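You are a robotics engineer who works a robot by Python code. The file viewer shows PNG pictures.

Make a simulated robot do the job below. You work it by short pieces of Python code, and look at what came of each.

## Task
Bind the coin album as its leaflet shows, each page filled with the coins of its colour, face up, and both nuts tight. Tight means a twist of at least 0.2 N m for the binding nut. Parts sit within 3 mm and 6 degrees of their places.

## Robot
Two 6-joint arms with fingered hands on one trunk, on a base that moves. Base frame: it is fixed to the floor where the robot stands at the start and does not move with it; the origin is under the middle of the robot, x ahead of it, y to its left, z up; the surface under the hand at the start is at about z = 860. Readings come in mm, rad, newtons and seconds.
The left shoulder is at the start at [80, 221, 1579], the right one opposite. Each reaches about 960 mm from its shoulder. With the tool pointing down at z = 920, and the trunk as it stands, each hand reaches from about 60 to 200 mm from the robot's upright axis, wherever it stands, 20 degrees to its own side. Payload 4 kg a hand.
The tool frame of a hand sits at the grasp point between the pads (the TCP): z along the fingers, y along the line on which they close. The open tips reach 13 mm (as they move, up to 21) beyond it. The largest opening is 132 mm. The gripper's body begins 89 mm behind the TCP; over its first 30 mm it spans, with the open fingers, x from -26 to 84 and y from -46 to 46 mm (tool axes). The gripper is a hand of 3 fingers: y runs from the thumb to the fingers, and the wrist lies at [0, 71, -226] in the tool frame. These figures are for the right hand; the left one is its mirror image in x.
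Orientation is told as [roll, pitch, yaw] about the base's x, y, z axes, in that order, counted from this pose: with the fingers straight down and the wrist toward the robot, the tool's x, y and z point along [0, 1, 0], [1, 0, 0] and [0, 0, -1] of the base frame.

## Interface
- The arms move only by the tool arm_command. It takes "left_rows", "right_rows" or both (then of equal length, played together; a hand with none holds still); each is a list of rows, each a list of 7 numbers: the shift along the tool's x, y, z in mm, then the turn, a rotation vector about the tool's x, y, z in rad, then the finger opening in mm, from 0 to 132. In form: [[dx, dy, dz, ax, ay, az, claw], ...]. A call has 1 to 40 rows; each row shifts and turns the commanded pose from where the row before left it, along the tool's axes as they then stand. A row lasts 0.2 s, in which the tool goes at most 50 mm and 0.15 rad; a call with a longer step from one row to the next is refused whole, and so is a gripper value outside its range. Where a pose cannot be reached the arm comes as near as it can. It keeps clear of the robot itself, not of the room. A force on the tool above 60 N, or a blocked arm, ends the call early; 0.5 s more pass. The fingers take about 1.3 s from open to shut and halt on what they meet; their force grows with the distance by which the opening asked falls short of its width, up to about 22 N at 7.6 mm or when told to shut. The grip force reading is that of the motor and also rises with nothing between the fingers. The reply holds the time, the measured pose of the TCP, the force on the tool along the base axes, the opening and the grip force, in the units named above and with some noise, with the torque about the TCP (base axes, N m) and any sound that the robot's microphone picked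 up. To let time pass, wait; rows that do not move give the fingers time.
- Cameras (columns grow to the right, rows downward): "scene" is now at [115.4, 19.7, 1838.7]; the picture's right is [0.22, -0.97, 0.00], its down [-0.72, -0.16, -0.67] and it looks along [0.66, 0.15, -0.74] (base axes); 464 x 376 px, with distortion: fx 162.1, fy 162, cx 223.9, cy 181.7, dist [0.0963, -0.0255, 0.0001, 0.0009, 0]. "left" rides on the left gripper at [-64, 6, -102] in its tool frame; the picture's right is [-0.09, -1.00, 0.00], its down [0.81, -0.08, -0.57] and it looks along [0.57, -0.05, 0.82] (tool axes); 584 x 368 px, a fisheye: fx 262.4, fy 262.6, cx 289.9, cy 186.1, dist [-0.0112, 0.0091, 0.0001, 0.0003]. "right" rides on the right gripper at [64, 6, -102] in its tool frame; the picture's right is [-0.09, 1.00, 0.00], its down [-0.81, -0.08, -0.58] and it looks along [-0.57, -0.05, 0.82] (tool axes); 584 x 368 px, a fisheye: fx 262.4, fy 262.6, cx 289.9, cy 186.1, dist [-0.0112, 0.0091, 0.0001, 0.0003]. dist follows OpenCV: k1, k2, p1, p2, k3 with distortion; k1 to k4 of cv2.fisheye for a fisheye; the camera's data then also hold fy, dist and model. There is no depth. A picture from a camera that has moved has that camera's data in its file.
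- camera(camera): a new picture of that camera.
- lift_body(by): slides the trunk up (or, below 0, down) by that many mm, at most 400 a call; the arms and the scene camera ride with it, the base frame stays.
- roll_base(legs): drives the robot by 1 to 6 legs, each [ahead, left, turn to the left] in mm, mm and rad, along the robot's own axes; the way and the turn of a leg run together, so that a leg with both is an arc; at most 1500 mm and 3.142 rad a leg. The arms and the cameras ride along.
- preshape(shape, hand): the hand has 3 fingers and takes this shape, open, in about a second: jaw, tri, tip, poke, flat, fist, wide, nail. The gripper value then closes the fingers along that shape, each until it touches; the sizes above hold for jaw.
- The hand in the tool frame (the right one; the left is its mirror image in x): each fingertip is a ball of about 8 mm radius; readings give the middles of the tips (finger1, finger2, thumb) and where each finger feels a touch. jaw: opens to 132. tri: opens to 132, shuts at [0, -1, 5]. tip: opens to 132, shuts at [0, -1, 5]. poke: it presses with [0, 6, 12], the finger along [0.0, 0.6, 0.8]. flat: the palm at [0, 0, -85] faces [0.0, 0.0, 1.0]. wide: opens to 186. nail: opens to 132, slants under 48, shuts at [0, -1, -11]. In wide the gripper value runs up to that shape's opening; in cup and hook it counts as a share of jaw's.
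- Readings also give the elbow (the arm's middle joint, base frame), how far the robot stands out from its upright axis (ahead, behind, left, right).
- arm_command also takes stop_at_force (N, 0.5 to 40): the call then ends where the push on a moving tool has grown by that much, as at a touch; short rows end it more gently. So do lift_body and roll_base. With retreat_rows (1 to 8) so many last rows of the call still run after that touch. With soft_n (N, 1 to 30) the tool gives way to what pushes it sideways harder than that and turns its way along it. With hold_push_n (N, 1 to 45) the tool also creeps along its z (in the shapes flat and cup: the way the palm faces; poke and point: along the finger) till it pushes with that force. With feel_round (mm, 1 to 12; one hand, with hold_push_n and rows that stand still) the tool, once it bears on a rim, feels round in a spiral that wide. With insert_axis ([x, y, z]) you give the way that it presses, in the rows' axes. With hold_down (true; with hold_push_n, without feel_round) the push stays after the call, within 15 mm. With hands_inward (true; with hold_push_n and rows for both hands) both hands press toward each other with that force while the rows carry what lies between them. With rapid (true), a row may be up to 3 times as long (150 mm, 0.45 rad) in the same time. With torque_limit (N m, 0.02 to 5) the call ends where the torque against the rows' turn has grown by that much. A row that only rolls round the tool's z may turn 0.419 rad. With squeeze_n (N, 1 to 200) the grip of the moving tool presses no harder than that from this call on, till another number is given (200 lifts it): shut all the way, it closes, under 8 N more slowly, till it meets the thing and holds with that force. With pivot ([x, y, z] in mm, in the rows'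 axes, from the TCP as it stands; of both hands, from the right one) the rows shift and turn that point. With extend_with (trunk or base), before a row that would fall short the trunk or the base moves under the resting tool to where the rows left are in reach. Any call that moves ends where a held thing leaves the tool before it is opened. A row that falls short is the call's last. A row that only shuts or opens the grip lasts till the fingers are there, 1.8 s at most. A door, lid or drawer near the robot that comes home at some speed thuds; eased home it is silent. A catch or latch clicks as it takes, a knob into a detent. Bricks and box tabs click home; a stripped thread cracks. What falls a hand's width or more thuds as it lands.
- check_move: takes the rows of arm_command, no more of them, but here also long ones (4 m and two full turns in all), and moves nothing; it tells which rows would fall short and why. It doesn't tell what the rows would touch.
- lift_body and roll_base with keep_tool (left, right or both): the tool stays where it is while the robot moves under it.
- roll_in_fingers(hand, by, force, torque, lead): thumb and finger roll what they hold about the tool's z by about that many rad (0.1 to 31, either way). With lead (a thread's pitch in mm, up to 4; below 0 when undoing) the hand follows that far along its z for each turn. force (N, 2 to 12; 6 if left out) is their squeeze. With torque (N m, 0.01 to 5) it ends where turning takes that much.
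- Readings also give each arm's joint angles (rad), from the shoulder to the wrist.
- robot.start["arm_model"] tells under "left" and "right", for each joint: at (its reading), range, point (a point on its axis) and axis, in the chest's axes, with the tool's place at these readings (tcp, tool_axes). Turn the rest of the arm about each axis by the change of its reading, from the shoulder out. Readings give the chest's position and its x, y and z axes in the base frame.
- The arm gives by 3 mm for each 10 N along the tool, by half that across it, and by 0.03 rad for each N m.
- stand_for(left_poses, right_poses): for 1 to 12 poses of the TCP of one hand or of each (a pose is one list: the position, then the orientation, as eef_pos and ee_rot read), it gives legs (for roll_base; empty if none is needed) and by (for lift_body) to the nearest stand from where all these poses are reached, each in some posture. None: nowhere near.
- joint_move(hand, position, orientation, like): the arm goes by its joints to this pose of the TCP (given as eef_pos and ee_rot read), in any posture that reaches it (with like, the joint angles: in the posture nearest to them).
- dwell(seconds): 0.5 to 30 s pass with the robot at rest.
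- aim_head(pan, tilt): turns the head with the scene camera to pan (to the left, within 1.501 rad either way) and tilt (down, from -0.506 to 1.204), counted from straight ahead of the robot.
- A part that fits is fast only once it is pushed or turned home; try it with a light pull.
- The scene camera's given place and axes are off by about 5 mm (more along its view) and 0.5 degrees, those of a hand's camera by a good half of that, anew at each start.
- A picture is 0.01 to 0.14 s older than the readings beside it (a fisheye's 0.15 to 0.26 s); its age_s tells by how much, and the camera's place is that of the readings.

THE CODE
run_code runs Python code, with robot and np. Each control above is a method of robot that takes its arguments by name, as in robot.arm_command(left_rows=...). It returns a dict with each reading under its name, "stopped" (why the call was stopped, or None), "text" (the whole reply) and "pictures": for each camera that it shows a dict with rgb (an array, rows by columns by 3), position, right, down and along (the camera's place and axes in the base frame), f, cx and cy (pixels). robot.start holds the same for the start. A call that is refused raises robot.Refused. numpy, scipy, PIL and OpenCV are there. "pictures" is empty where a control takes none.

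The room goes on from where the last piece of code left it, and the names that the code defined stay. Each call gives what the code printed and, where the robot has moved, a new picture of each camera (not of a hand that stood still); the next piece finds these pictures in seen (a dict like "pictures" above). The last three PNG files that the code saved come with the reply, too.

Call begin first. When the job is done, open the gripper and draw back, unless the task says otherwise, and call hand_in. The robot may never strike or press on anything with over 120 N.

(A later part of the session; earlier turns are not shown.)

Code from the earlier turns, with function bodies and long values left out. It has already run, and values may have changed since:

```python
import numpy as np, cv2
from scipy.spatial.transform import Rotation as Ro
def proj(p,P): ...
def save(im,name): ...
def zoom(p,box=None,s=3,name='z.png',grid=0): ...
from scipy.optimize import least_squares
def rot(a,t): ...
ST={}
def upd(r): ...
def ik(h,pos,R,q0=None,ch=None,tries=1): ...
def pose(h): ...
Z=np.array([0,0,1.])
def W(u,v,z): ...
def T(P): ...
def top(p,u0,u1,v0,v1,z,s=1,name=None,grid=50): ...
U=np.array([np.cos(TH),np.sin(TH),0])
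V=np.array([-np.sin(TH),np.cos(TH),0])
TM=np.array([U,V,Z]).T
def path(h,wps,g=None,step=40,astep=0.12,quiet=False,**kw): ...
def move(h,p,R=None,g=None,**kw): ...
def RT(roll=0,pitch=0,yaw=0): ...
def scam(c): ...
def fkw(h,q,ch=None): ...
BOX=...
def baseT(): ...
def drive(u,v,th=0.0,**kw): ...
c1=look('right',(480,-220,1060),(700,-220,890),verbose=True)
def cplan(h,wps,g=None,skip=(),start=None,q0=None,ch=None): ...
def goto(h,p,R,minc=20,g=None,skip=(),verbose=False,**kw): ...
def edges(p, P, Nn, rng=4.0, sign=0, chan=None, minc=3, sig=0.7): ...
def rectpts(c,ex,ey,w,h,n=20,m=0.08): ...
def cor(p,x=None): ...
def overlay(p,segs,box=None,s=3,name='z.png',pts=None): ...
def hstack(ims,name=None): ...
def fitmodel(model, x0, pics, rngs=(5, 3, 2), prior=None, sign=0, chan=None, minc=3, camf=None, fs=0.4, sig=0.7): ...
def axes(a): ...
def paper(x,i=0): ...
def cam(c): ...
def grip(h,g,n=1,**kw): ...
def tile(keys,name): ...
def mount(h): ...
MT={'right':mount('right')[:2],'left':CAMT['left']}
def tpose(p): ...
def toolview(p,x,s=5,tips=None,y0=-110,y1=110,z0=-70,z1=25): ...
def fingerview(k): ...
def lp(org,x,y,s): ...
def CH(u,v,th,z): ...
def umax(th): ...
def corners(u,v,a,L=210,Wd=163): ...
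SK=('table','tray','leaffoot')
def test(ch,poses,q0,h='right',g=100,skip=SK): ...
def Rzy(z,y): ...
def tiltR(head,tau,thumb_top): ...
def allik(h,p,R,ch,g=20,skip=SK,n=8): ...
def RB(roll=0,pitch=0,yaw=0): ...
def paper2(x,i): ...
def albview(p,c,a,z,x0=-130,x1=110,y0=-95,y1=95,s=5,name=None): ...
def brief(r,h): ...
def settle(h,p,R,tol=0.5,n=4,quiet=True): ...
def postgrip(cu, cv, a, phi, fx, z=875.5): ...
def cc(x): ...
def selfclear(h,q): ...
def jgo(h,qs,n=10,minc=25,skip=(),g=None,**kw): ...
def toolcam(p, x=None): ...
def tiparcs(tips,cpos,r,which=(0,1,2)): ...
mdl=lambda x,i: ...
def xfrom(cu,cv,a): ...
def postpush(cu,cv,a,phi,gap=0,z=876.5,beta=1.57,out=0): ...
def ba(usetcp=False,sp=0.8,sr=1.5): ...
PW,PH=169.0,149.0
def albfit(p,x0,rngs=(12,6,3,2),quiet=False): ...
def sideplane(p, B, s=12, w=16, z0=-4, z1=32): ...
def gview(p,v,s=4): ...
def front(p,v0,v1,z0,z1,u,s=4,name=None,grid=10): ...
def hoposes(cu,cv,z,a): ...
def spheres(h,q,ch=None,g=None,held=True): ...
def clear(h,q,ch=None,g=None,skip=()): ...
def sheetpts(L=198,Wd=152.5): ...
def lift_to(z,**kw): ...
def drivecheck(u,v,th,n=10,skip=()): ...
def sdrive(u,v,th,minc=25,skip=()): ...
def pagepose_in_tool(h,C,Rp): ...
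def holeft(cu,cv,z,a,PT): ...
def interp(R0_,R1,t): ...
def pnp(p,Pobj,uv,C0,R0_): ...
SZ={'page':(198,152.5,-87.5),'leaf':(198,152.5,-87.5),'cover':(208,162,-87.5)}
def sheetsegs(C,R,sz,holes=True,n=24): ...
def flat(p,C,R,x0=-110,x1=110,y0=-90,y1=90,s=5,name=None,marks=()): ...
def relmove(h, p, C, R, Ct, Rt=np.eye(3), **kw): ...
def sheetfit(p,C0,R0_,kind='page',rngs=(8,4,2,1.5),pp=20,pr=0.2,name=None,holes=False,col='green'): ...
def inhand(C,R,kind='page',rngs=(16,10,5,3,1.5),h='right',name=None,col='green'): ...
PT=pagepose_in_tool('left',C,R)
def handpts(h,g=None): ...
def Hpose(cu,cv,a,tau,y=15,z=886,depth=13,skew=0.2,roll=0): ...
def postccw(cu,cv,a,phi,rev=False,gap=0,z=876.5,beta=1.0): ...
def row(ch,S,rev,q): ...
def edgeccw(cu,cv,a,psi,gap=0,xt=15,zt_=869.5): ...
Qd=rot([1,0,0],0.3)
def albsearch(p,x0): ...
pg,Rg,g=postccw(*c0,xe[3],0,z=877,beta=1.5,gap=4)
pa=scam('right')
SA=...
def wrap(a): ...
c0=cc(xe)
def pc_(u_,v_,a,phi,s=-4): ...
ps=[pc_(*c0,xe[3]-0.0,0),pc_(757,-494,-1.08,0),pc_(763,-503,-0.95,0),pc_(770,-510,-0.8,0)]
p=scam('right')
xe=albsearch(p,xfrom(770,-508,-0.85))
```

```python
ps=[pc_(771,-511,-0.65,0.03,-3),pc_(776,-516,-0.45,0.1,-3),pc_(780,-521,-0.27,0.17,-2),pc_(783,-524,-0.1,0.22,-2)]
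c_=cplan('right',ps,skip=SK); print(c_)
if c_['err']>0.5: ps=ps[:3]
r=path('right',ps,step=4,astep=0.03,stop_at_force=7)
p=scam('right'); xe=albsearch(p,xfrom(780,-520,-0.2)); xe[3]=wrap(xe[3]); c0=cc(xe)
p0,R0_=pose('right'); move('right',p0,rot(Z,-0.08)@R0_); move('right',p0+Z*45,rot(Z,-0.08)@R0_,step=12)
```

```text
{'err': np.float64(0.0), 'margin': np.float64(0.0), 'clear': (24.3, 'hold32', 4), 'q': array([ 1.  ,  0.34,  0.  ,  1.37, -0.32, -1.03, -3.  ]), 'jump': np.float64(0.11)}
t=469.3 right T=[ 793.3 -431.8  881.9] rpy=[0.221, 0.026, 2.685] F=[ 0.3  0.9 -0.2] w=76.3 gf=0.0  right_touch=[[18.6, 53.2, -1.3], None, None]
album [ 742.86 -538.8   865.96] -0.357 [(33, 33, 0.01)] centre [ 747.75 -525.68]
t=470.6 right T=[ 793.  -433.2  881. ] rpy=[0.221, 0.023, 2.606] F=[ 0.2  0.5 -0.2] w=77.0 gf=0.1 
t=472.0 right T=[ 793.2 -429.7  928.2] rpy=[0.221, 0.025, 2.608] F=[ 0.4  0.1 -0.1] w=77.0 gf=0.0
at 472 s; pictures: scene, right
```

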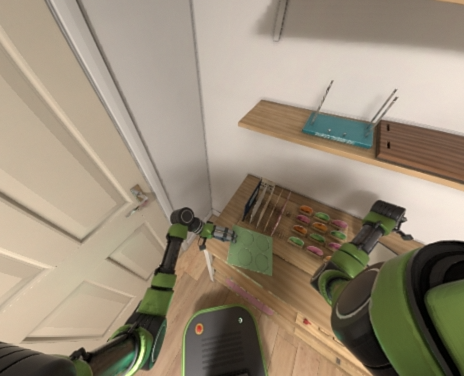

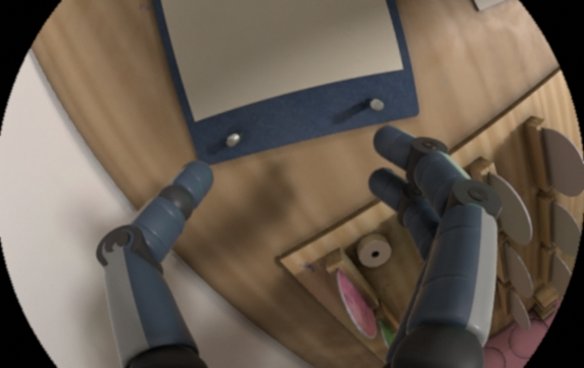

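```python
p=scam('right'); xe=albfit(p,xe); c0=cc(xe)
goto('right',W(720,-380,1000),RT(0,0,1.9),g=100,minc=15)
SB=[(xe[3],*c0),(-0.1,758,-526),(0.15,767,-526),(0.45,775,-527),(0.8,781,-528),(1.13,786,-528)]
for bu,bv,th,z in ((62,-10,0.7,1425),(62,-30,0.7,1425),(62,-10,0.7,1400)):
  for psi in (0.15,0.25):
    ch=CH(bu,bv,th,z); q=[1.1,0.6,0,0.9,-0.6,-1.4,-1.3]; o=[]
    for a,u_,v_ in SB:
        p_,R_,g=edgeccw(u_,v_,a,psi); e,q,m=ik('right',p_,R_,q,ch); c_=clear('right',q,ch,g=g,skip=SK+('other',)); o.append(f"e{e:.0f} m{m:.2f} c{c_[0]:.0f}{c_[1][:5]}")
    print(bu,bv,th,z,psi,round(g),' | '.join(o))
```

```text
album [ 742.44 -537.9   864.08] -0.36 [(36, 36, 0.01)]
t=474.6 right T=[ 721.6 -380.6  999.4] rpy=[0.002, -0.001, 1.903] F=[ 0.6  0.2 -0.9] w=100.2 gf=0.0 
62 -10 0.7 1425 0.15 100 e0 m0.17 c35leaf1 | e0 m0.30 c35leaf1 | e0 m0.44 c34leaf1 | e0 m0.56 c28leaf1 | e0 m0.53 c16leaf1 | e0 m0.26 c4leaf1
62 -10 0.7 1425 0.25 100 e0 m0.21 c37leaf1 | e0 m0.32 c38leaf1 | e0 m0.44 c37leaf1 | e0 m0.57 c33leaf1 | e0 m0.55 c25leaf1 | e0 m0.29 c17leaf1
62 -30 0.7 1425 0.15 100 e0 m0.13 c29leaf1 | e0 m0.26 c30leaf1 | e0 m0.39 c29leaf1 | e0 m0.57 c24leaf1 | e0 m0.56 c12leaf1 | e0 m0.27 c0leaf1
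62 -30 0.7 1425 0.25 100 e0 m0.14 c28leaf1 | e0 m0.26 c30leaf1 | e0 m0.39 c30leaf1 | e0 m0.55 c27leaf1 | e0 m0.58 c20leaf1 | e0 m0.30 c12leaf1
62 -10 0.7 1400 0.15 100 e0 m0.10 c34leaf1 | e0 m0.23 c35leaf1 | e0 m0.37 c34leaf1 | e0 m0.55 c28leaf1 | e0 m0.53 c16leaf1 | e0 m0.23 c4leaf1
62 -10 0.7 1400 0.25 100 e0 m0.12 c30leaf1 | e0 m0.24 c33leaf1 | e0 m0.36 c34leaf1 | e0 m0.53 c32leaf1 | e0 m0.55 c25leaf1 | e0 m0.25 c17leaf1
at 475 s; pictures: scene, right
```

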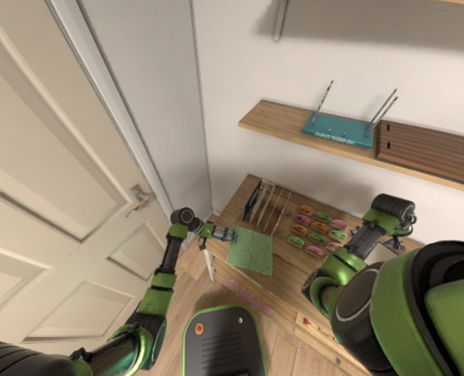

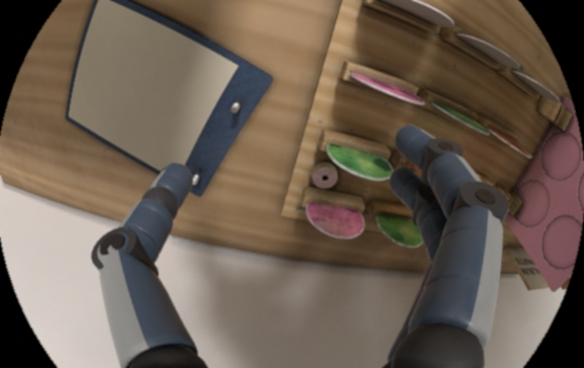

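```python
drive(62,35,0.7,keep_tool='both')
pg,Rg,g=edgeccw(*c0,xe[3],0.22,gap=5); print(g,T(pg))
ps=[edgeccw(u_,v_,a,0.22)[:2] for a,u_,v_ in SB]
print(cplan('right',[(pg+Z*60,Rg),(pg,Rg)]+ps,skip=SK))
goto('right',pg+Z*50,Rg,g=101,minc=15,skip=SK); settle('right',pg+Z*50,Rg)
p=scam('right'); xe=albfit(p,xe)
r=move('right',pg,Rg,step=5,stop_at_force=3)
```

```text
base [61.42 30.44  0.7 ] None [454.0, 290.0, 317.0, 816.0]
105.22362574881535 [ 707.32 -474.07  877.83]
{'err': np.float64(6.8), 'margin': np.float64(0.0), 'clear': (34.4, 'leafs0', 5), 'q': array([ 1.39,  1.08,  0.  ,  0.03, -0.62, -0.67, -2.49]), 'jump': np.float64(0.22)}
t=480.5 right T=[ 708.5 -473.   927.3] rpy=[0.224, -0.075, 0.566] F=[-1.2 -1.1  0.6] w=100.9 gf=0.0 
album [ 743.15 -538.62  864.56] -0.36 [(79, 77, 0.02)]
t=486.3 right T=[ 705.7 -473.7  892.6] rpy=[0.225, -0.075, 0.565] F=[-0.1 -0.4  0.5] w=100.9 gf=0.0 
   > right hand out of reach, approached as far as the arm can: row 9 (row 9: the arm is stretched; short by 6.0 mm and 0.0 rad)
at 486 s; pictures: scene, right
```

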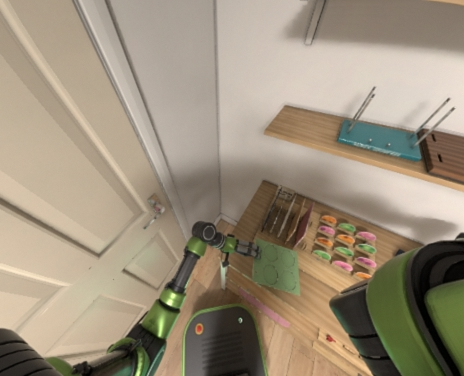

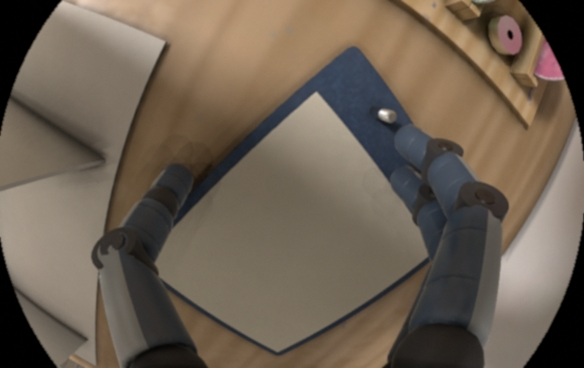

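```python
move('right',pg+Z*40,Rg)
bu,bv,th=baseT()
for z in (1400,1380,1360):
    print(z,cplan('right',[(pg,Rg)]+ps,skip=SK,ch=CH(bu,bv,th,z),q0=ik('right',*pose('right'),ch=CH(bu,bv,th,z))[1]))
lift_to(1385,keep_tool='both'); c_=cplan('right',[(pg,Rg)]+ps,skip=SK); print(c_)
if c_['err']<0.5 and c_['clear'][0]>22:
    move('right',pg+Z*30,Rg); settle('right',pg+Z*30,Rg)
    r=move('right',pg,Rg,step=5,stop_at_force=3)
    r=path('right',ps[:3],step=4,astep=0.03,stop_at_force=7)
    p=scam('right'); xe=albsearch(p,xfrom(765,-526,0.1)); xe[3]=wrap(xe[3])
```

```text
t=487.3 right T=[ 705.2 -470.7  919.4] rpy=[0.23, -0.074, 0.561] F=[-0.3 -0.5 -0.2] w=100.9 gf=0.1 
1400 {'err': np.float64(0.0), 'margin': np.float64(0.14), 'clear': (22.6, 'leaf13', 26), 'q': array([ 1.39,  0.77,  0.  ,  0.75, -0.43, -1.  , -2.77]), 'jump': np.float64(0.19)}
1380 {'err': np.float64(0.0), 'margin': np.float64(0.07), 'clear': (22.8, 'leaf13', 26), 'q': array([ 1.39,  0.76,  0.  ,  0.83, -0.42, -1.07, -2.8 ]), 'jump': np.float64(0.12)}
1360 {'err': np.float64(0.0), 'margin': np.float64(0.02), 'clear': (23.0, 'leaf13', 26), 'q': array([ 1.39,  0.75,  0.  ,  0.9 , -0.4 , -1.12, -2.83]), 'jump': np.float64(0.12)}
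chest 1383.1 None
{'err': np.float64(0.0), 'margin': np.float64(0.07), 'clear': (22.8, 'leaf13', 26), 'q': array([ 1.39,  0.76,  0.  ,  0.83, -0.42, -1.06, -2.8 ]), 'jump': np.float64(0.12)}
t=489.8 right T=[ 708.3 -475.4  907.1] rpy=[0.225, -0.074, 0.559] F=[-0.   0.6  0. ] w=100.9 gf=0.0 
t=494.4 right T=[ 706.7 -473.2  877.4] rpy=[0.228, -0.066, 0.569] F=[ 0.2 -0.   0.5] w=101.0 gf=0.1 STOP stopped in row 7 (right hand): the force on the tool changed by as much as was asked; the commanded pose now l right_touch=[None, None, [-4.8, -65.7, 12.6]]
t=499.3 right T=[ 707.8 -500.7  878.8] rpy=[0.222, -0.078, 1.137] F=[-1.4  1.1  2.4] w=100.8 gf=0.1  right_touch=[[16.2, 53.8, 7.0], None, [-4.8, -58.0, 9.5]]
album [ 768.75 -541.92  866.16] 0.1 [(64, 64, 0.01)] centre [ 767.35 -527.99]
at 500 s; pictures: scene, right
```

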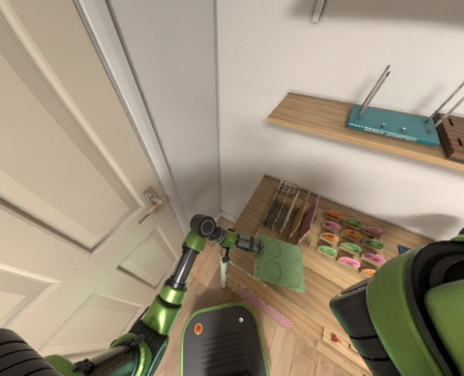

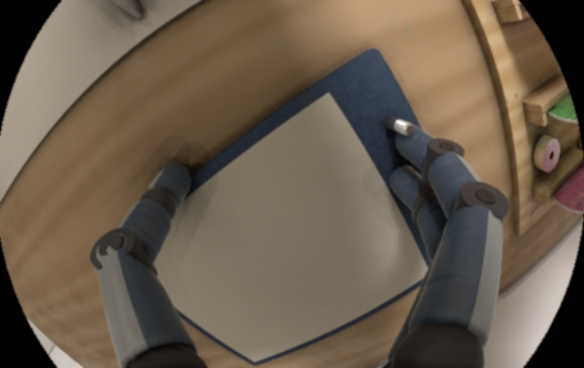

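```python
def ec(u_,v_,a): 
    p_,R_,g=edgeccw(u_,v_,a,0.22); return p_+axes(a)[0]*2.5+Z*0.7,R_
r=path('right',[ec(771,-527,0.3),ec(776,-527,0.5),ec(779,-528,0.68)],step=4,astep=0.03,stop_at_force=7)
p=scam('right'); xe=albsearch(p,xfrom(779,-528,0.63)); xe[3]=wrap(xe[3])
if abs(xe[3]-0.63)<0.06:
    r=path('right',[ec(782,-528,0.85),ec(784,-528,1.0),ec(785,-528,1.13)],step=4,astep=0.03,stop_at_force=7)
    p=scam('right'); xe=albsearch(p,xfrom(785,-528,1.08)); xe[3]=wrap(xe[3])
```

```text
t=504.3 right T=[ 716.9 -537.2  879.9] rpy=[0.23, -0.082, 1.669] F=[-1.1  0.8  1.4] w=100.6 gf=0.0  right_touch=[[16.8, 53.4, 6.2], None, [-5.5, -57.8, 8.6]]
album [ 789.87 -543.14  865.58] 0.634 [(65, 64, 0.09)] centre [ 781.58 -531.85]
t=508.4 right T=[ 733.4 -562.5  878.6] rpy=[0.232, -0.068, 2.114] F=[-0.9  0.1  4.3] w=100.9 gf=0.0  right_touch=[[16.5, 55.3, 5.7], None, [-5.1, -57.8, 9.5]]
album [ 799.99 -538.41  865.68] 1.07 [(64, 63, 0.07)] centre [ 787.71 -531.69]
at 509 s; pictures: scene, right
```

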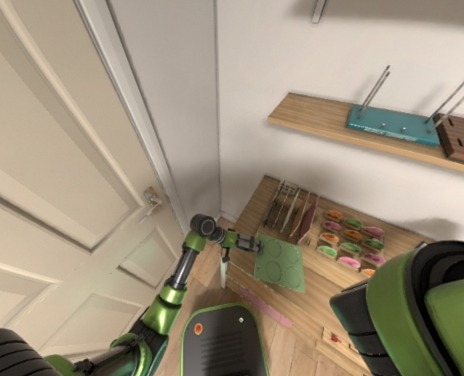

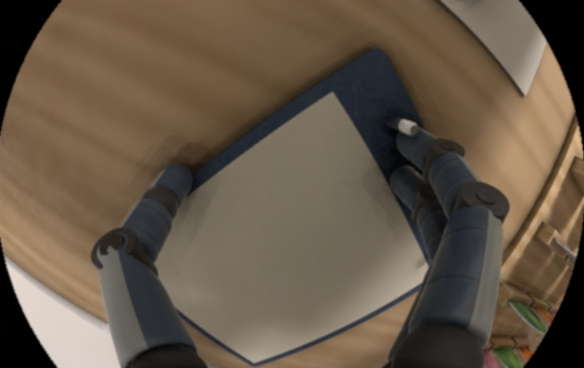

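```python
p0,R0_=pose('right'); pb,Rb,_=edgeccw(787.7,-531.7,1.07,0.22,gap=3)
move('right',pb+Z*3,Rb); move('right',pb+Z*50+V*10,Rb,step=12)
goto('right',W(760,-450,990),RT(0.15,0,1.9),g=132,minc=15); p=scam('right'); AB=albfit(p,xe); print(cc(AB)); CA=[p]
goto('right',W(700,-300,1020),RT(0,0,2.0),g=60,minc=15); CA.append(scam('right'))
lift_to(1450,keep_tool='both')
goto('right',W(600,-280,1020),RT(0,0,2.2),minc=15)
drive(-50,-120,0.7,keep_tool='left'); print(T(pose('right')[0]))
```

```text
t=509.7 right T=[ 732.6 -566.7  879.4] rpy=[0.223, -0.076, 2.036] F=[0.2 0.2 0.6] w=99.6 gf=0.0  right_touch=[[17.6, 53.2, 6.6], None, None]
t=511.3 right T=[ 732.2 -552.3  927.8] rpy=[0.232, -0.076, 2.019] F=[-0.1 -0.4  0.7] w=100.1 gf=0.0 
t=512.9 right T=[ 756.3 -452.1  988.3] rpy=[0.145, -0.005, 1.902] F=[-1.   0.3  0.4] w=131.5 gf=0.0 
album [ 799.14 -539.64  865.  ] 1.069 [(75, 75, 0.09)]
[ 786.87 -532.9 ]
t=515.1 right T=[ 701.5 -299.2 1019.4] rpy=[0.008, 0.0, 2.002] F=[-0.3 -0.1 -0.2] w=60.2 gf=0.1 
chest 1449.9 None
t=518.4 right T=[ 600.5 -282.4 1020. ] rpy=[-0.001, 0.009, 2.198] F=[ 0.3 -1.5 -0.6] w=59.5 gf=0.0 
base [ -52.1  -117.95    0.7 ] None [632.0, 290.0, 309.0, 660.0]
[ 490.83 -429.85 1020.1 ]
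at 528 s; pictures: scene, right
```

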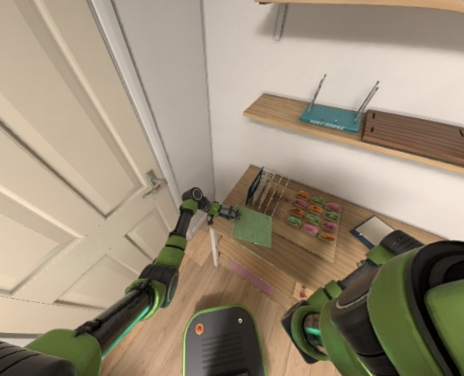

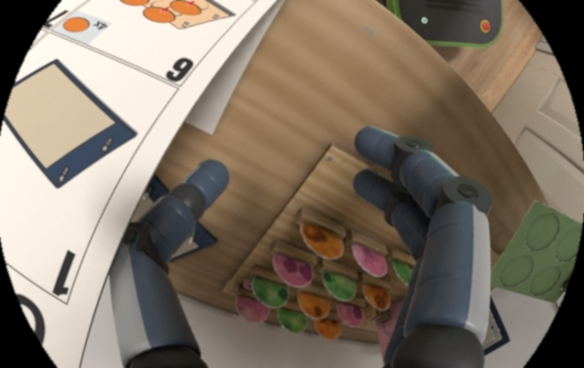

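```python
r=upd(robot.dwell(seconds=1)); brief(r,'right'); print(clear('right',r['right_joint angles']))
p=cam('right'); zoom(p,(0,0,330,368),3,'a.png',grid=50)
top(cor(p),400,700,-600,-300,863,3,'b.png',grid=20);
```

```text
t=528.9 right T=[ 490.4 -430.3 1020.5] rpy=[-0.001, 0.008, 2.199] F=[-0.3  0.3 -0.1] w=60.0 gf=0.0 
(-13.0, 'leaf11', 8)
at 529 s; pictures: scene, a.png, b.png
```

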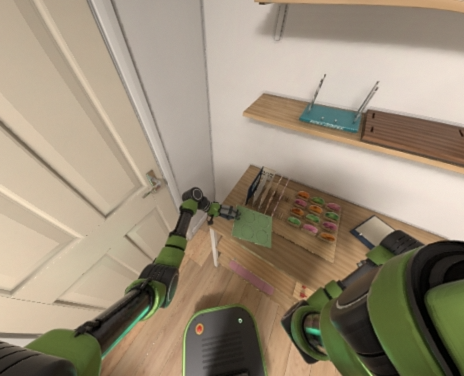

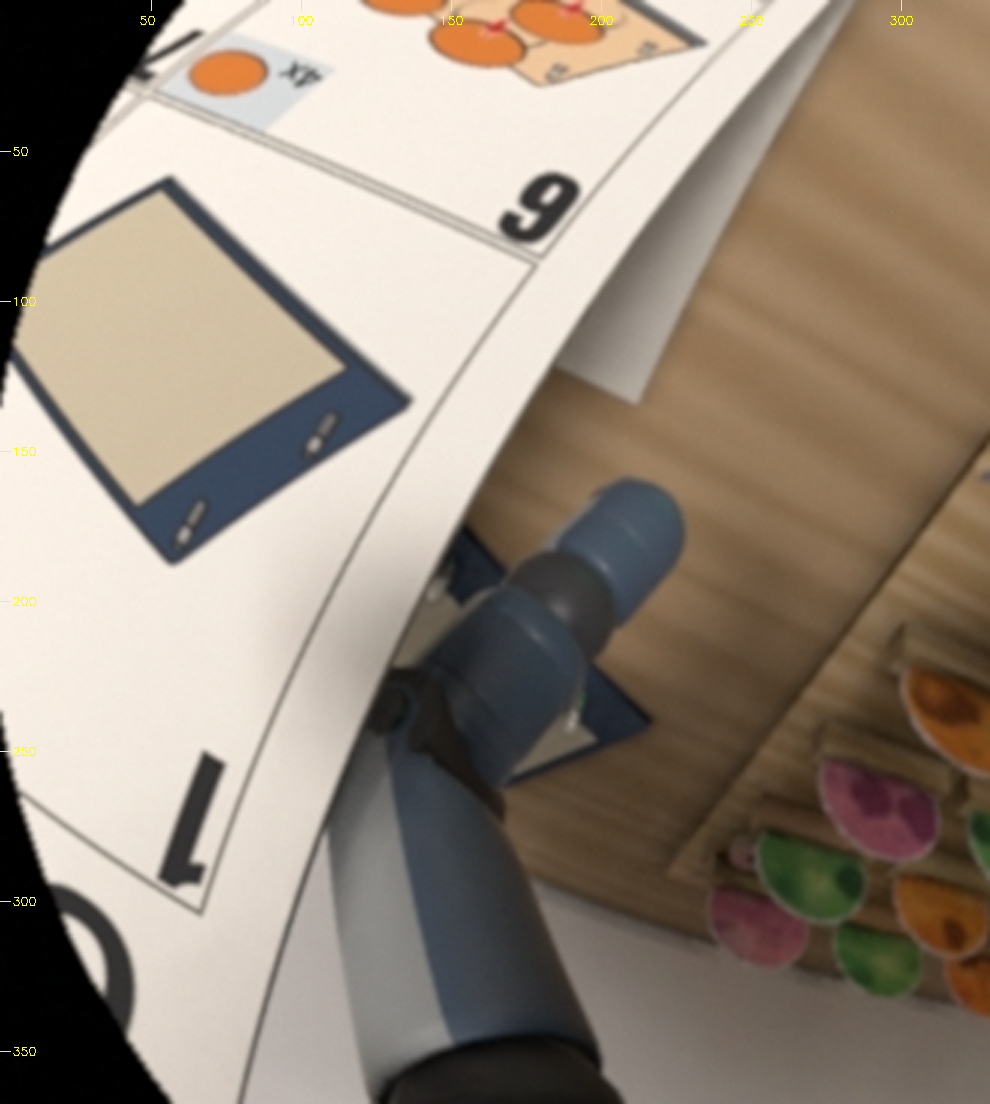

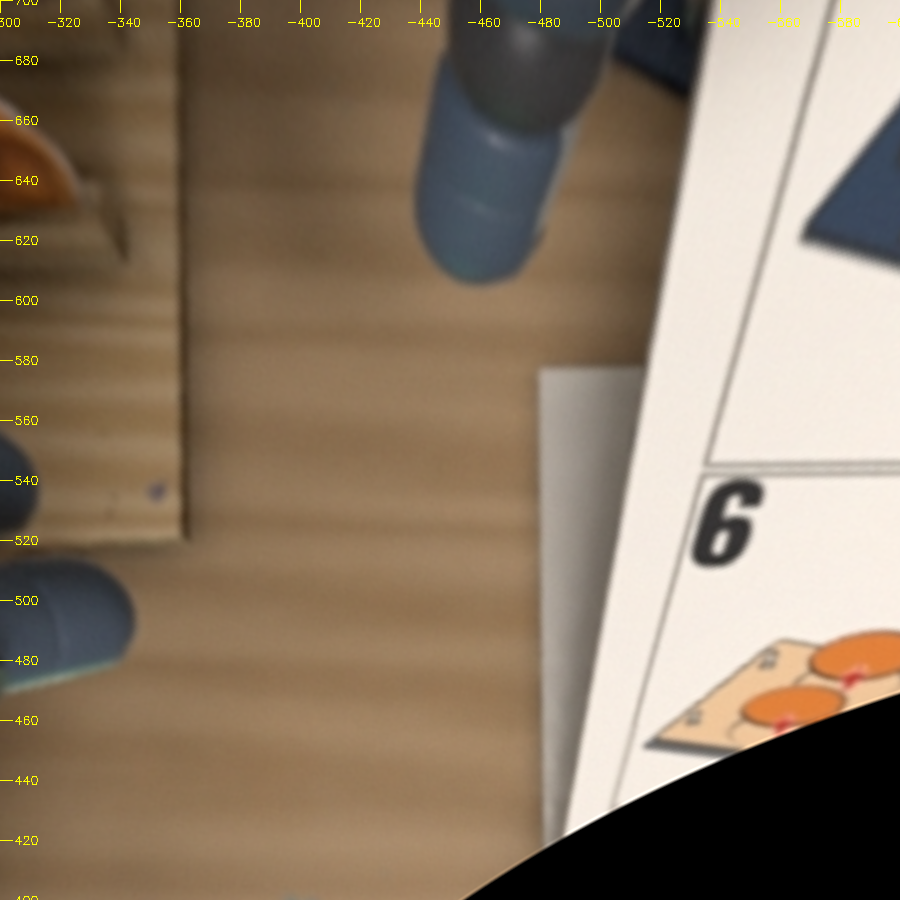

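```python
r=move('right',pose('right')[0]+V*70+U*5,step=6,stop_at_force=3)
r=move('right',W(470,-300,1020),step=20)
_drive=drive
def drive(u,v,th=0.0,keep_tool=None,minc=22,skip=()):
    u0,v0,t0=baseT(); z=ST['chest position'][2]; best=(1e9,); n=10
    L=[(u0+(u-u0)*t,v0+(v-v0)*t,t0) for t in np.linspace(0,1,n)]+[(u,v,t0+(th-t0)*t) for t in np.linspace(0,1,n)]
    for h in('left','right'):
        q=ST[h+'_joint angles']
        for a in L:
            if keep_tool in(h,'both'):
                e,q,m=ik(h,*pose(h),q,CH(*a,z))
                if e>1: raise RuntimeError(f'{h} cannot keep up at {a}')
            best=min(best,clear(h,q,CH(*a,z),skip=skip+('other',))+(h,))
    if max(a[0]-umax(a[2]) for a in L)>12: raise RuntimeError('base too near the table')
    if best[0]<minc: raise RuntimeError(f'drive clearance {best}')
    return _drive(u,v,th,**({'keep_tool':keep_tool} if keep_tool else {}))
p=scam('right'); s_=cam('scene')
hstack([top(cor(c1),380,700,-700,-330,863,2,grid=20),top(cor(p),380,700,-700,-330,863,2,grid=20)],'a.png');
```

```text
t=532.4 right T=[ 495.4 -359.2 1019.4] rpy=[-0.001, 0.008, 2.199] F=[-0.4 -0.4  0.8] w=60.0 gf=0.1 
t=533.9 right T=[ 470.2 -300.6 1019.7] rpy=[-0.001, 0.008, 2.199] F=[0.  0.7 0.4] w=60.0 gf=0.0
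at 534 s; pictures: scene, right, a.png
```

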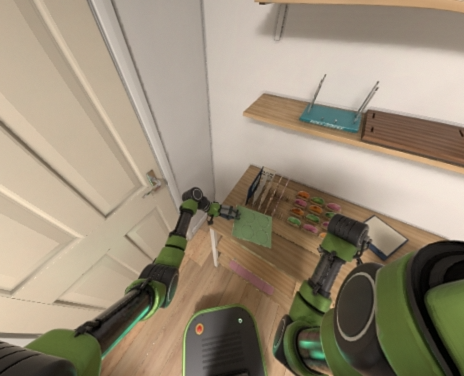

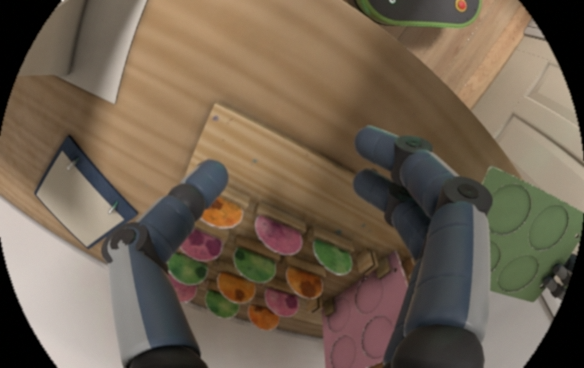

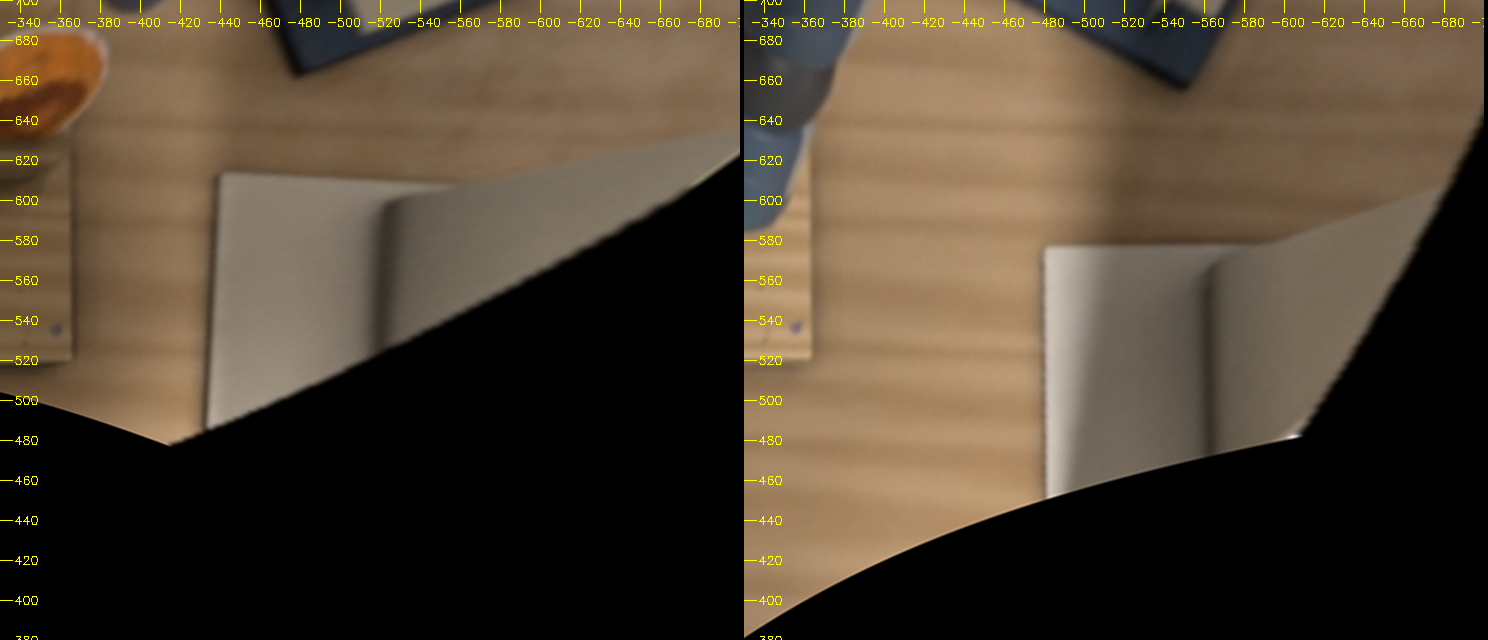

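```python
LEAF0=dict(corner=(613.5,-439.5),ang=-0.052); LEAF1=dict(corner=(577,-480),ang=0.007)
def setleaf(du,dv,pad=12):
    for k in list(BOX):
        if k.startswith('leaf'): del BOX[k]
    for i in range(14):
        z0=860+i*19; u0=424+(z0-860)*144/266+du
        BOX['leaf%d'%i]=([u0-pad,-865+dv,z0],[u0+14,-433+dv,z0+19])
        BOX['leafs%d'%i]=([u0,-800+dv,z0],[max(u0+14,612+du-i*4),-515+dv,z0+19])
    BOX['leaffoot']=([420+du,-875+dv,860],[617+du,-433+dv,866])
setleaf(-36,-44); BOX['rack']=([580,-48,860],[795,135,1035])
QPARK=np.array([0.45,-0.55,0,2.5,-0.6,-1.75,-2.0])
print(T(fkw('right',QPARK,CH(95,-320,0,1440))[0]),clear('right',QPARK,CH(95,-320,0,1440),skip=('other',)),selfclear('right',QPARK))
for q1 in (0.3,0.6,0.9):
  for q2 in (-0.55,-0.8):
    q=np.array([q1,q2,0,2.5,-0.6,-1.6,-2.0]); print(q1,q2,T(fkw('right',q,CH(95,-320,0,1440))[0]),clear('right',q,CH(95,-320,0,1440),skip=('other',)),round(selfclear('right',q)),T(fkw('right',q,CH(95,-320,0,1440))[2][2]))
```

```text
[ 313.46 -663.66  961.4 ] (68.9, 'leaf2', 1) 51.162917821177444
0.3 -0.55 [ 359.59 -655.98  966.45] (37.6, 'leaf3', 1) 55 [  17.69 -493.5  1100.21]
0.3 -0.8 [ 241.36 -619.35  928.75] (119.0, 'table', 1) -9 [ -57.86 -470.23 1151.04]
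0.6 -0.55 [ 317.56 -705.59  966.28] (64.8, 'leaf3', 1) 50 [  38.96 -449.46 1100.31]
0.6 -0.8 [ 215.44 -635.62  928.66] (131.9, 'table', 1) -17 [ -26.34 -404.95 1151.19]
0.9 -0.55 [ 262.74 -740.56  966.08] (104.9, 'leaf2', 1) 54 [  72.29 -413.68 1100.45]
0.9 -0.8 [ 185.86 -643.5   928.56] (150.2, 'table', 1) -10 [  23.07 -351.91 1151.4 ]
at 534 s; pictures: none, as the robot has not moved
```

```python
QPARK=np.array([0.7,-0.55,0,2.5,-0.6,-1.65,-2.0])
jgo('right',[QPARK],g=30)
drive(-50,-180,0.05,keep_tool='left'); upd(robot.aim_head(pan=-0.15,tilt=0.85))
pl=scam('left'); print(ST['left_joint angles'])
ac=cc(AB); aa=AB[3]
CARRY=(W(470,-120,1050),tiltR(-0.55,0.0,False))
print(cplan('left',[(W(430,40,1070),interp(pose('left')[1],CARRY[1],0.4)),CARRY]))
```

```text
t=536.9 right T=[ 397.9 -293.1  986.8] rpy=[-0.043, -0.038, 2.009] F=[ 1.5 -0.7  0.3] w=29.6 gf=0.1 
   > right hand out of reach, approached as far as the arm can: row 7 (row 7: the arm would meet the robot's body; short by 11.0 mm and 0.035 rad)
base [ -46.05 -176.46    0.06] None [502.0, 290.0, 527.0, 490.0]
[0.616, 0.091, 0.0, 1.651, 0.77, -1.904, -1.758]
{'err': np.float64(0.0), 'margin': np.float64(0.14), 'clear': (2.8, 'rack', 71), 'q': array([-0.23, -0.31,  0.  ,  2.1 ,  0.34, -0.99, -0.44]), 'jump': np.float64(0.22)}
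at 546 s; pictures: scene, right, left
```

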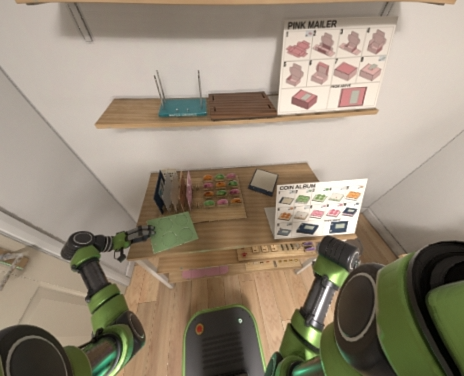

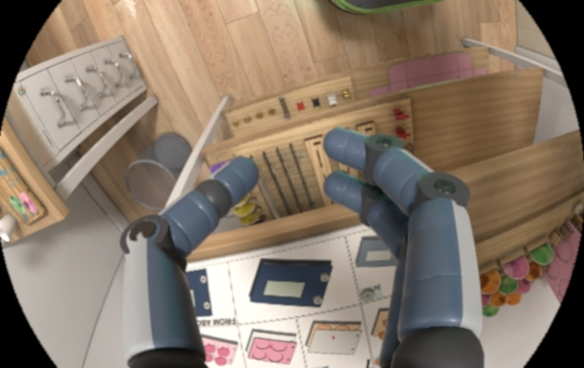

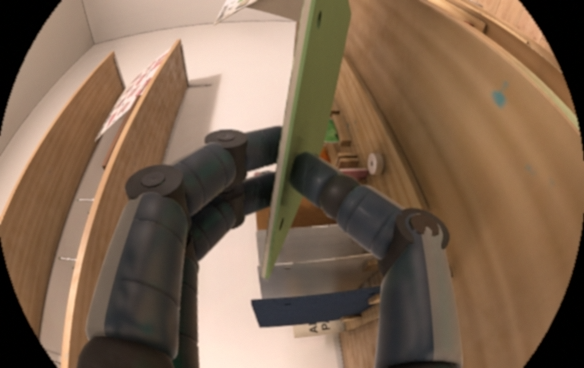

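```python
print(ST['right_joint angles'])
QPARK=np.array([1.2,-0.3,0,2.35,-0.6,-1.7,-2.0])
print(T(fkw('right',QPARK,CH(95,-400,0,1440))[0]),clear('right',QPARK,CH(95,-400,0,1440),skip=('other',)))
jgo('right',[np.array([0.6,-0.3,0,2.35,-0.6,-1.7,-2.0]),QPARK],n=5)
lp_,lR=pose('left')
wps=[(W(425,-60,1040),lR),(W(440,-190,1050),interp(lR,CARRY[1],0.5)),(W(470,-250,1050),CARRY[1])]
print(cplan('left',wps))
```

```text
[0.737, -0.407, 0.0, 2.457, -0.564, -1.66, -2.192]
[ 231.75 -910.79  968.13] (137.3, 'leaf1', 1)
t=549.4 right T=[ 113.9 -682.1  977.3] rpy=[-0.124, -0.043, 0.711] F=[ 0.3 -0.7 -0.1] w=29.6 gf=0.1 
{'err': np.float64(0.0), 'margin': np.float64(0.13), 'clear': (38.5, 'rack', 76), 'q': array([-0.65, -0.17,  0.  ,  1.99, -0.04, -0.94,  0.06]), 'jump': np.float64(0.29)}
at 549 s; pictures: scene, right
```

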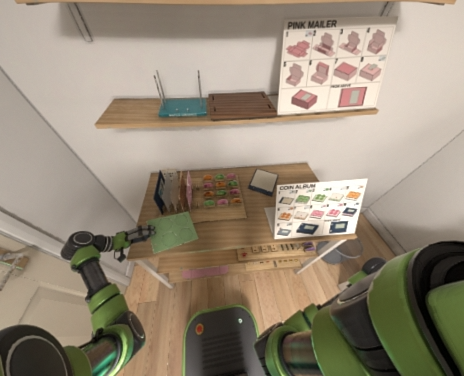

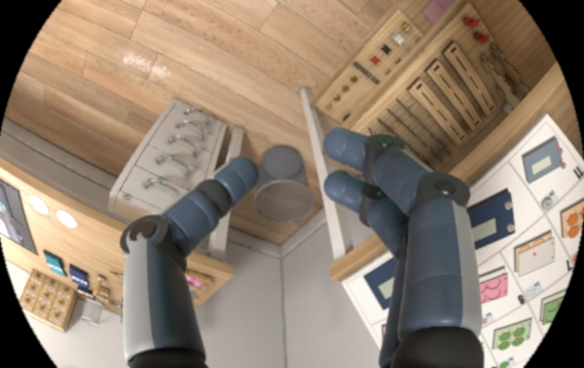

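```python
path('left',wps,step=25,astep=0.08)
drive(-46,-330,0.0,keep_tool='left'); drive(92,-330,0.0)
Rc=tiltR(aa-np.pi/2-0.08,0.0,False)
ph,_=Hpose(*ac,aa,0,y=17,z=1000,skew=0.08)
print(T(pose('left')[0]),T(ph),cplan('left',[(ph+Z*30+V*40,Rc),(ph,Rc)]))
```

```text
t=553.6 left T=[ 470.3 -252.4 1048.9] rpy=[-0.959, -1.568, 0.414] F=[-0.   0.3 -1.1] w=8.4 gf=22.1  left_touch=[[-11.2, 1.5, 2.0], [11.7, 3.1, 2.1], [-0.3, -2.2, 3.0]]
base [ -48.26 -331.25   -0.  ] None [540.0, 290.0, 298.0, 558.0]
base [  77.01 -333.3    -0.  ] stopped in leg 1: the robot was blocked (base on something outside, ahead, 0.20 m up); the commanded pose is now the measured one [541.0, 290.0, 298.0, 558.0]
[ 594.02 -249.79 1049.5 ] [ 716.33 -474.4  1000.  ] {'err': np.float64(0.0), 'margin': np.float64(0.48), 'clear': (44.2, 'wall', 76), 'q': array([-0.57,  0.17,  0.  ,  1.46,  0.02, -0.76, -0.02]), 'jump': np.float64(0.08)}
at 561 s; pictures: scene, right, left
```

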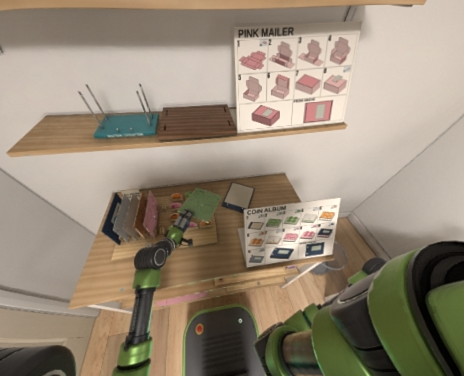

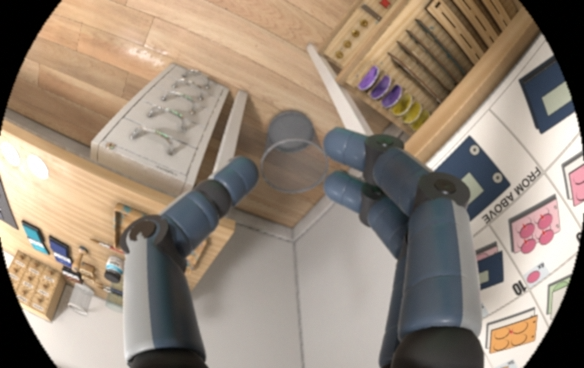

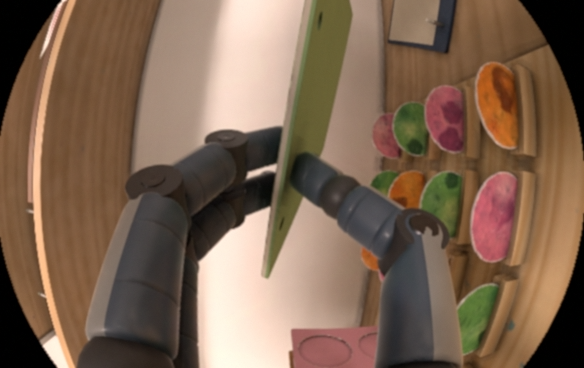

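```python
def umax(th): return 60
drive(62,-345,0.0,keep_tool='left') if False else _drive(62,-345,0.0)
ph,_=Hpose(*ac,aa,0,y=17,z=985,skew=0.08)
path('left',[(ph+Z*40+V*50-U*30,Rc)],step=20); CL=[scam('left')]
move('left',ph-axes(aa)[0]*30,Rc,step=15); pl=scam('left'); CL.append(pl)
AL_=albfit(pl,AB); print(mount('left')); overlay(cor(pl),paper(AL_),(0,0,584,368),2,'a.png');
```

```text
base [  62.22 -340.73    0.  ] None [539.0, 290.0, 297.0, 558.0]
t=565.5 left T=[ 688.  -422.6 1024. ] rpy=[-0.082, -1.565, -0.502] F=[ 0.1  0.7 -1.3] w=8.4 gf=22.1  left_touch=[[-10.8, 0.4, 1.9], [12.3, 2.9, 1.8], [0.3, -3.1, 3.0]]
t=567.5 left T=[ 689.8 -459.7  984.4] rpy=[-2.49, -1.564, 1.908] F=[-0.4  0.1 -0.2] w=8.4 gf=22.5  left_touch=[[-10.4, 0.3, 1.6], [11.6, 3.1, 2.1], [-0.5, -3.0, 3.5]]
album [ 790.58 -540.79  868.07] 1.064 [(79, 77, 0.09)]
(array([ -64.75,    6.52, -101.56]), array([[-0.09,  0.81,  0.57],
       [-1.  , -0.08, -0.05],
       [ 0.  , -0.58,  0.82]]), 9)
at 568 s; pictures: scene, right, left, a.png
```

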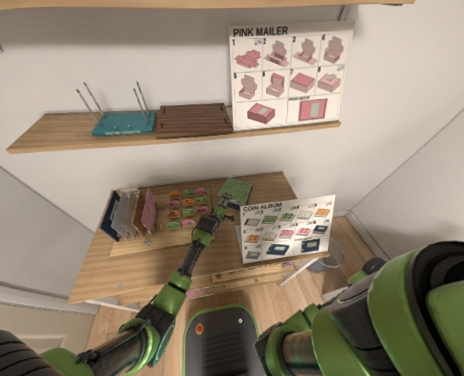

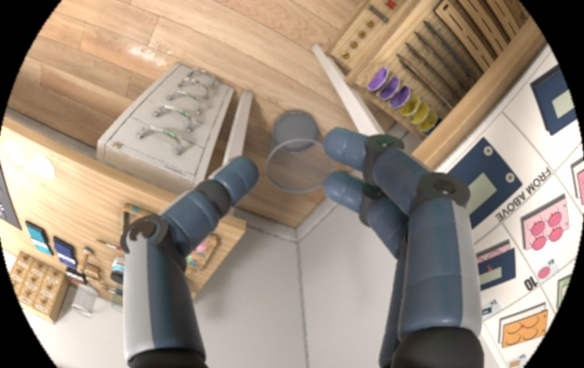

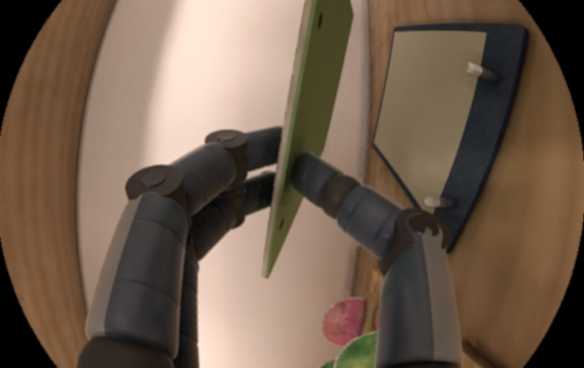

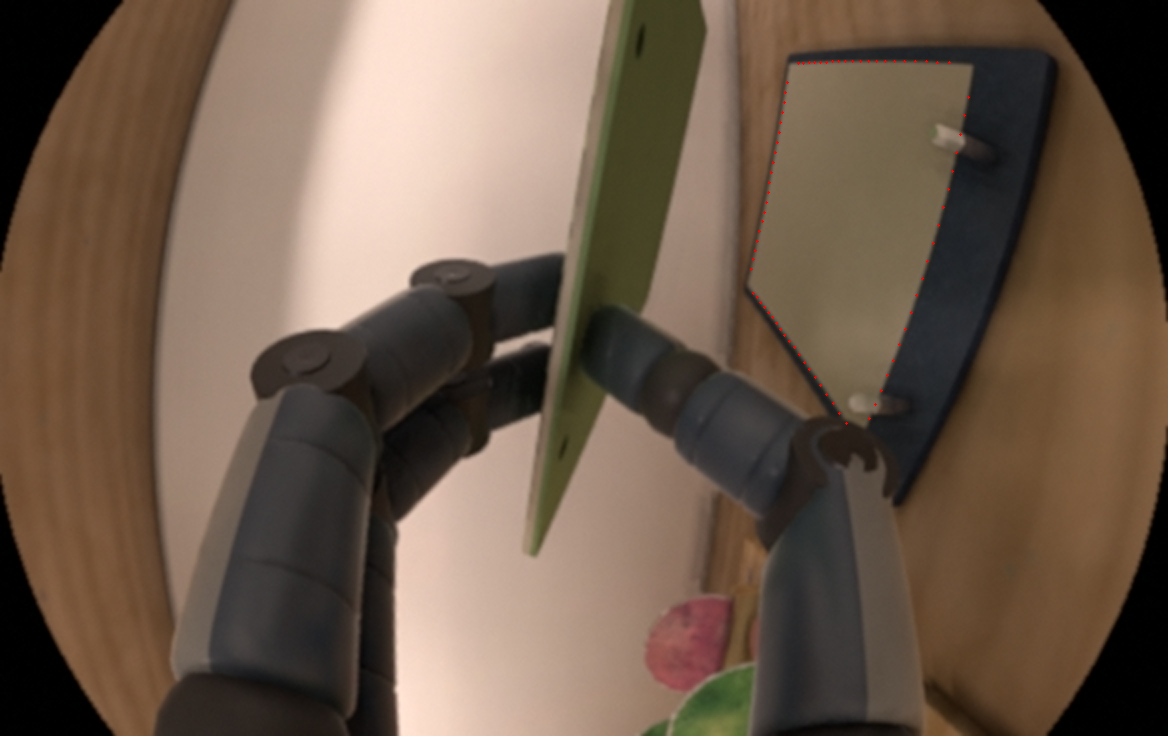

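```python
MT['left']=mount('left')[:2]
def eul(R): return np.round(Ro.from_matrix(R).as_euler('xyz'),3).tolist()
def AF(x): ex,ey=axes(x[3]); return W(*x[:3])-ex*14,np.array([ex,ey,Z]).T     # album frame: centre of the cover's top
def fit6(p,C0,R0_,segf,rngs=(8,4,2,1.5),pp=20,pr=0.2,name=None,box=None,s=3,**kw):
    pc=cor(p); mdl=lambda x,i:segf(C0+x[:3],Ro.from_rotvec(x[3:6]).as_matrix()@R0_)
    x,q,E=fitmodel(mdl,np.zeros(6),[pc],rngs=rngs,prior=list(np.ones(3)*pp)+list(np.ones(3)*pr),**kw)
    if name: overlay(pc,mdl(x,0),box,s,name,E[0])
    return C0+x[:3],Ro.from_rotvec(x[3:6]).as_matrix()@R0_,q[0]
papersegs=lambda C,R: rectpts(C+R[:,0]*14,R[:,0],R[:,1],PW,PH,n=30,m=0.04)
Ca,Ra,q=fit6(pl,*AF(AL_),papersegs,sign=-1,minc=5,rngs=(3,2,1.5)); print(T(Ca),eul(TM.T@Ra),q)
def sheet_under(t,sz):
    def f(C,R):
        a=rectpts(C-R[:,2]*t,R[:,0],R[:,1],sz[0],sz[1],n=36,m=0.04); b=rectpts(C,R[:,0],R[:,1],sz[0],sz[1],n=36,m=0.04)
        return [a[0],a[2],a[3],(b[1][0],np.tile(R[:,2],(36,1)))]
    return f
tp,tR=tpose(pl); C0=tp+tR@(Qd@(PT[0]-[0,0,3])+[0,0,3]); R0_=tR@Qd@PT[1]
C,R,e=pnp(cor(pl),[[-87.5,-45,-3.5],[-87.5,45,-3.5],[-98,75,-2],[98,-75,-3.5],[98,75,-3.5]],[[320,20],[282,224],[266,277],[352,12],[323,157]],C0,R0_); print(e)
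C,R,q=fit6(pl,C,R,sheet_under(3.5,SZ['page']),name='a.png',box=(240,0,380,290),s=4,chan=(-1,1,0),sign=-1,minc=1.5)
print(q,'page in album',Ra.T@(C-Ca),eul(Ra.T@R),'holes',[Ra.T@(C+R@[-87.5,y,-3.5]-Ca) for y in(45,-45)],'far',Ra.T@(C+R@[99,0,-3.5]-Ca),'pinch',R.T@(tp+tR@[0,0,3]-C))
```

```text
[ 778.6  -534.08  867.96] [-0.002, -0.002, -0.507] (114, 113, 0.09)
7.20525186694465
(98, 98, 0.1) page in album [-29.28  -3.6   95.68] [0.07, 0.263, 0.014] holes [array([-114.49,   40.33,  118.11]), array([-114.85,  -49.47,  112.04])] far [65.39 -2.01 66.56] pinch [-82.97  25.75  -1.21]
at 568 s; pictures: a.png
```

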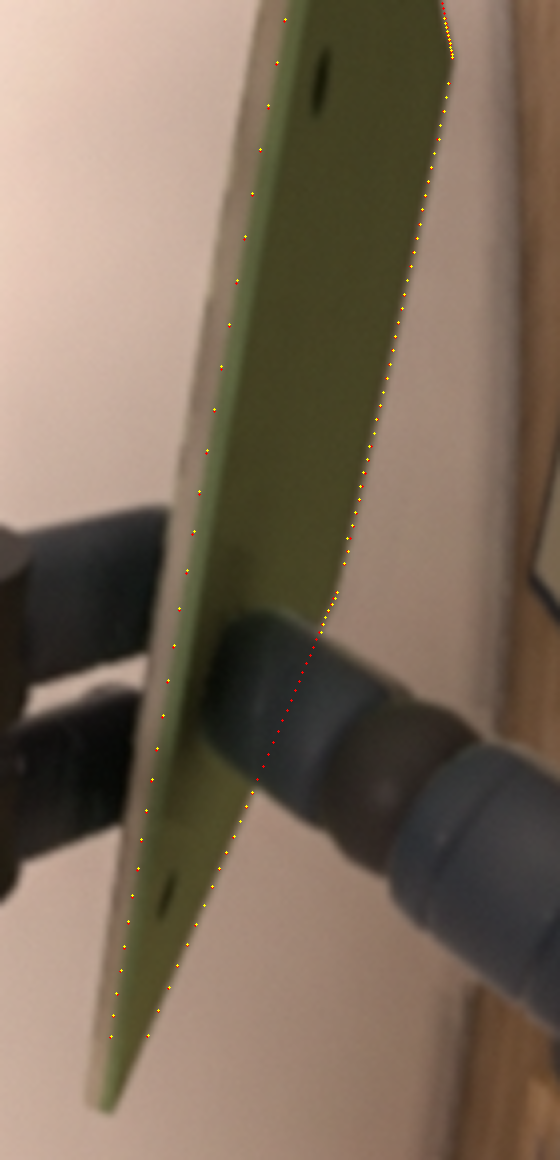

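```python
def sheet_under(t,sz,te=2.3):
    def f(C,R):
        a=rectpts(C-R[:,2]*t,R[:,0],R[:,1],sz[0],sz[1],n=36,m=0.04); b=rectpts(C-R[:,2]*te,R[:,0],R[:,1],sz[0],sz[1],n=36,m=0.04)
        return [a[0],a[2],a[3],(b[1][0],np.tile(R[:,2],(36,1)))]
    return f
def fitpts(p,C,R,segf,pts,w=3,rngs=(4,2,1.5),name=None,box=None,s=4,pp=20,pr=0.2,**kw):
    # edges plus hand-picked points [(xyz, uv)]
    pc=cor(p)
    for rng in rngs:
        Es=[edges(pc,P,N,rng,**kw) for P,N in segf(C,R)]; e,n,ok=[np.concatenate([a[k] for a in Es]) for k in range(3)]
        def res(x):
            C1,R1=C+x[:3],Ro.from_rotvec(x[3:]).as_matrix()@R
            o=[((proj(pc,np.vstack([P for P,_ in segf(C1,R1)]))-e)*n).sum(1)[ok]]
            for a,uv in pts: o.append(np.tile(proj(pc,C1+R1@np.array(a,float))[0]-uv,w))
            return np.concatenate(o+[0.3*x/np.r_[np.ones(3)*pp,np.ones(3)*pr]])
        x=least_squares(res,np.zeros(6),loss='soft_l1',f_scale=0.5).x; C,R=C+x[:3],Ro.from_rotvec(x[3:]).as_matrix()@R
    if name: overlay(pc,segf(C,R)+[(np.array([C+R@np.array(a,float) for a,_ in pts]),None)],box,s,name,e[ok])
    return C,R,[np.round(proj(pc,C+R@np.array(a,float))[0]-uv,1) for a,uv in pts]
C,R,q=fitpts(pl,C,R,sheet_under(3.5,SZ['page']),[([-87.5,-45,-3.5],(319.7,19.7)),([-87.5,45,-3.5],(281.5,223.5)),([-97.8,75,-2],(265,276.5))],name='a.png',box=(240,0,380,290),chan=(-1,1,0),sign=-1,minc=1.5)
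def report(p,C,R,Ca,Ra,t=3.5,L=198):
    tp,tR=tpose(p); print('sheet in album',Ra.T@(C-Ca),eul(Ra.T@R),'holes',*[Ra.T@(C+R@[-87.5,y,-t]-Ca) for y in(45,-45)],'far',*[Ra.T@(C+R@[L/2,y,-t]-Ca) for y in(76,-76)],'pinch',R.T@(tp+tR@[0,0,3]-C))
print(q); report(pl,C,R,Ca,Ra)
```

```text
[array([-1.1, -0.1]), array([-0.9, -0. ]), array([-0.5,  0.1])]
sheet in album [-36.5   -1.7   97.89] [0.068, 0.269, -0.001] holes [-120.91   43.52  120.76] [-122.63  -46.27  114.87] far [59.45 74.27 73.16] [ 56.56 -77.38  63.21] pinch [-75.79  22.59  -1.77]
at 568 s; pictures: a.png
```

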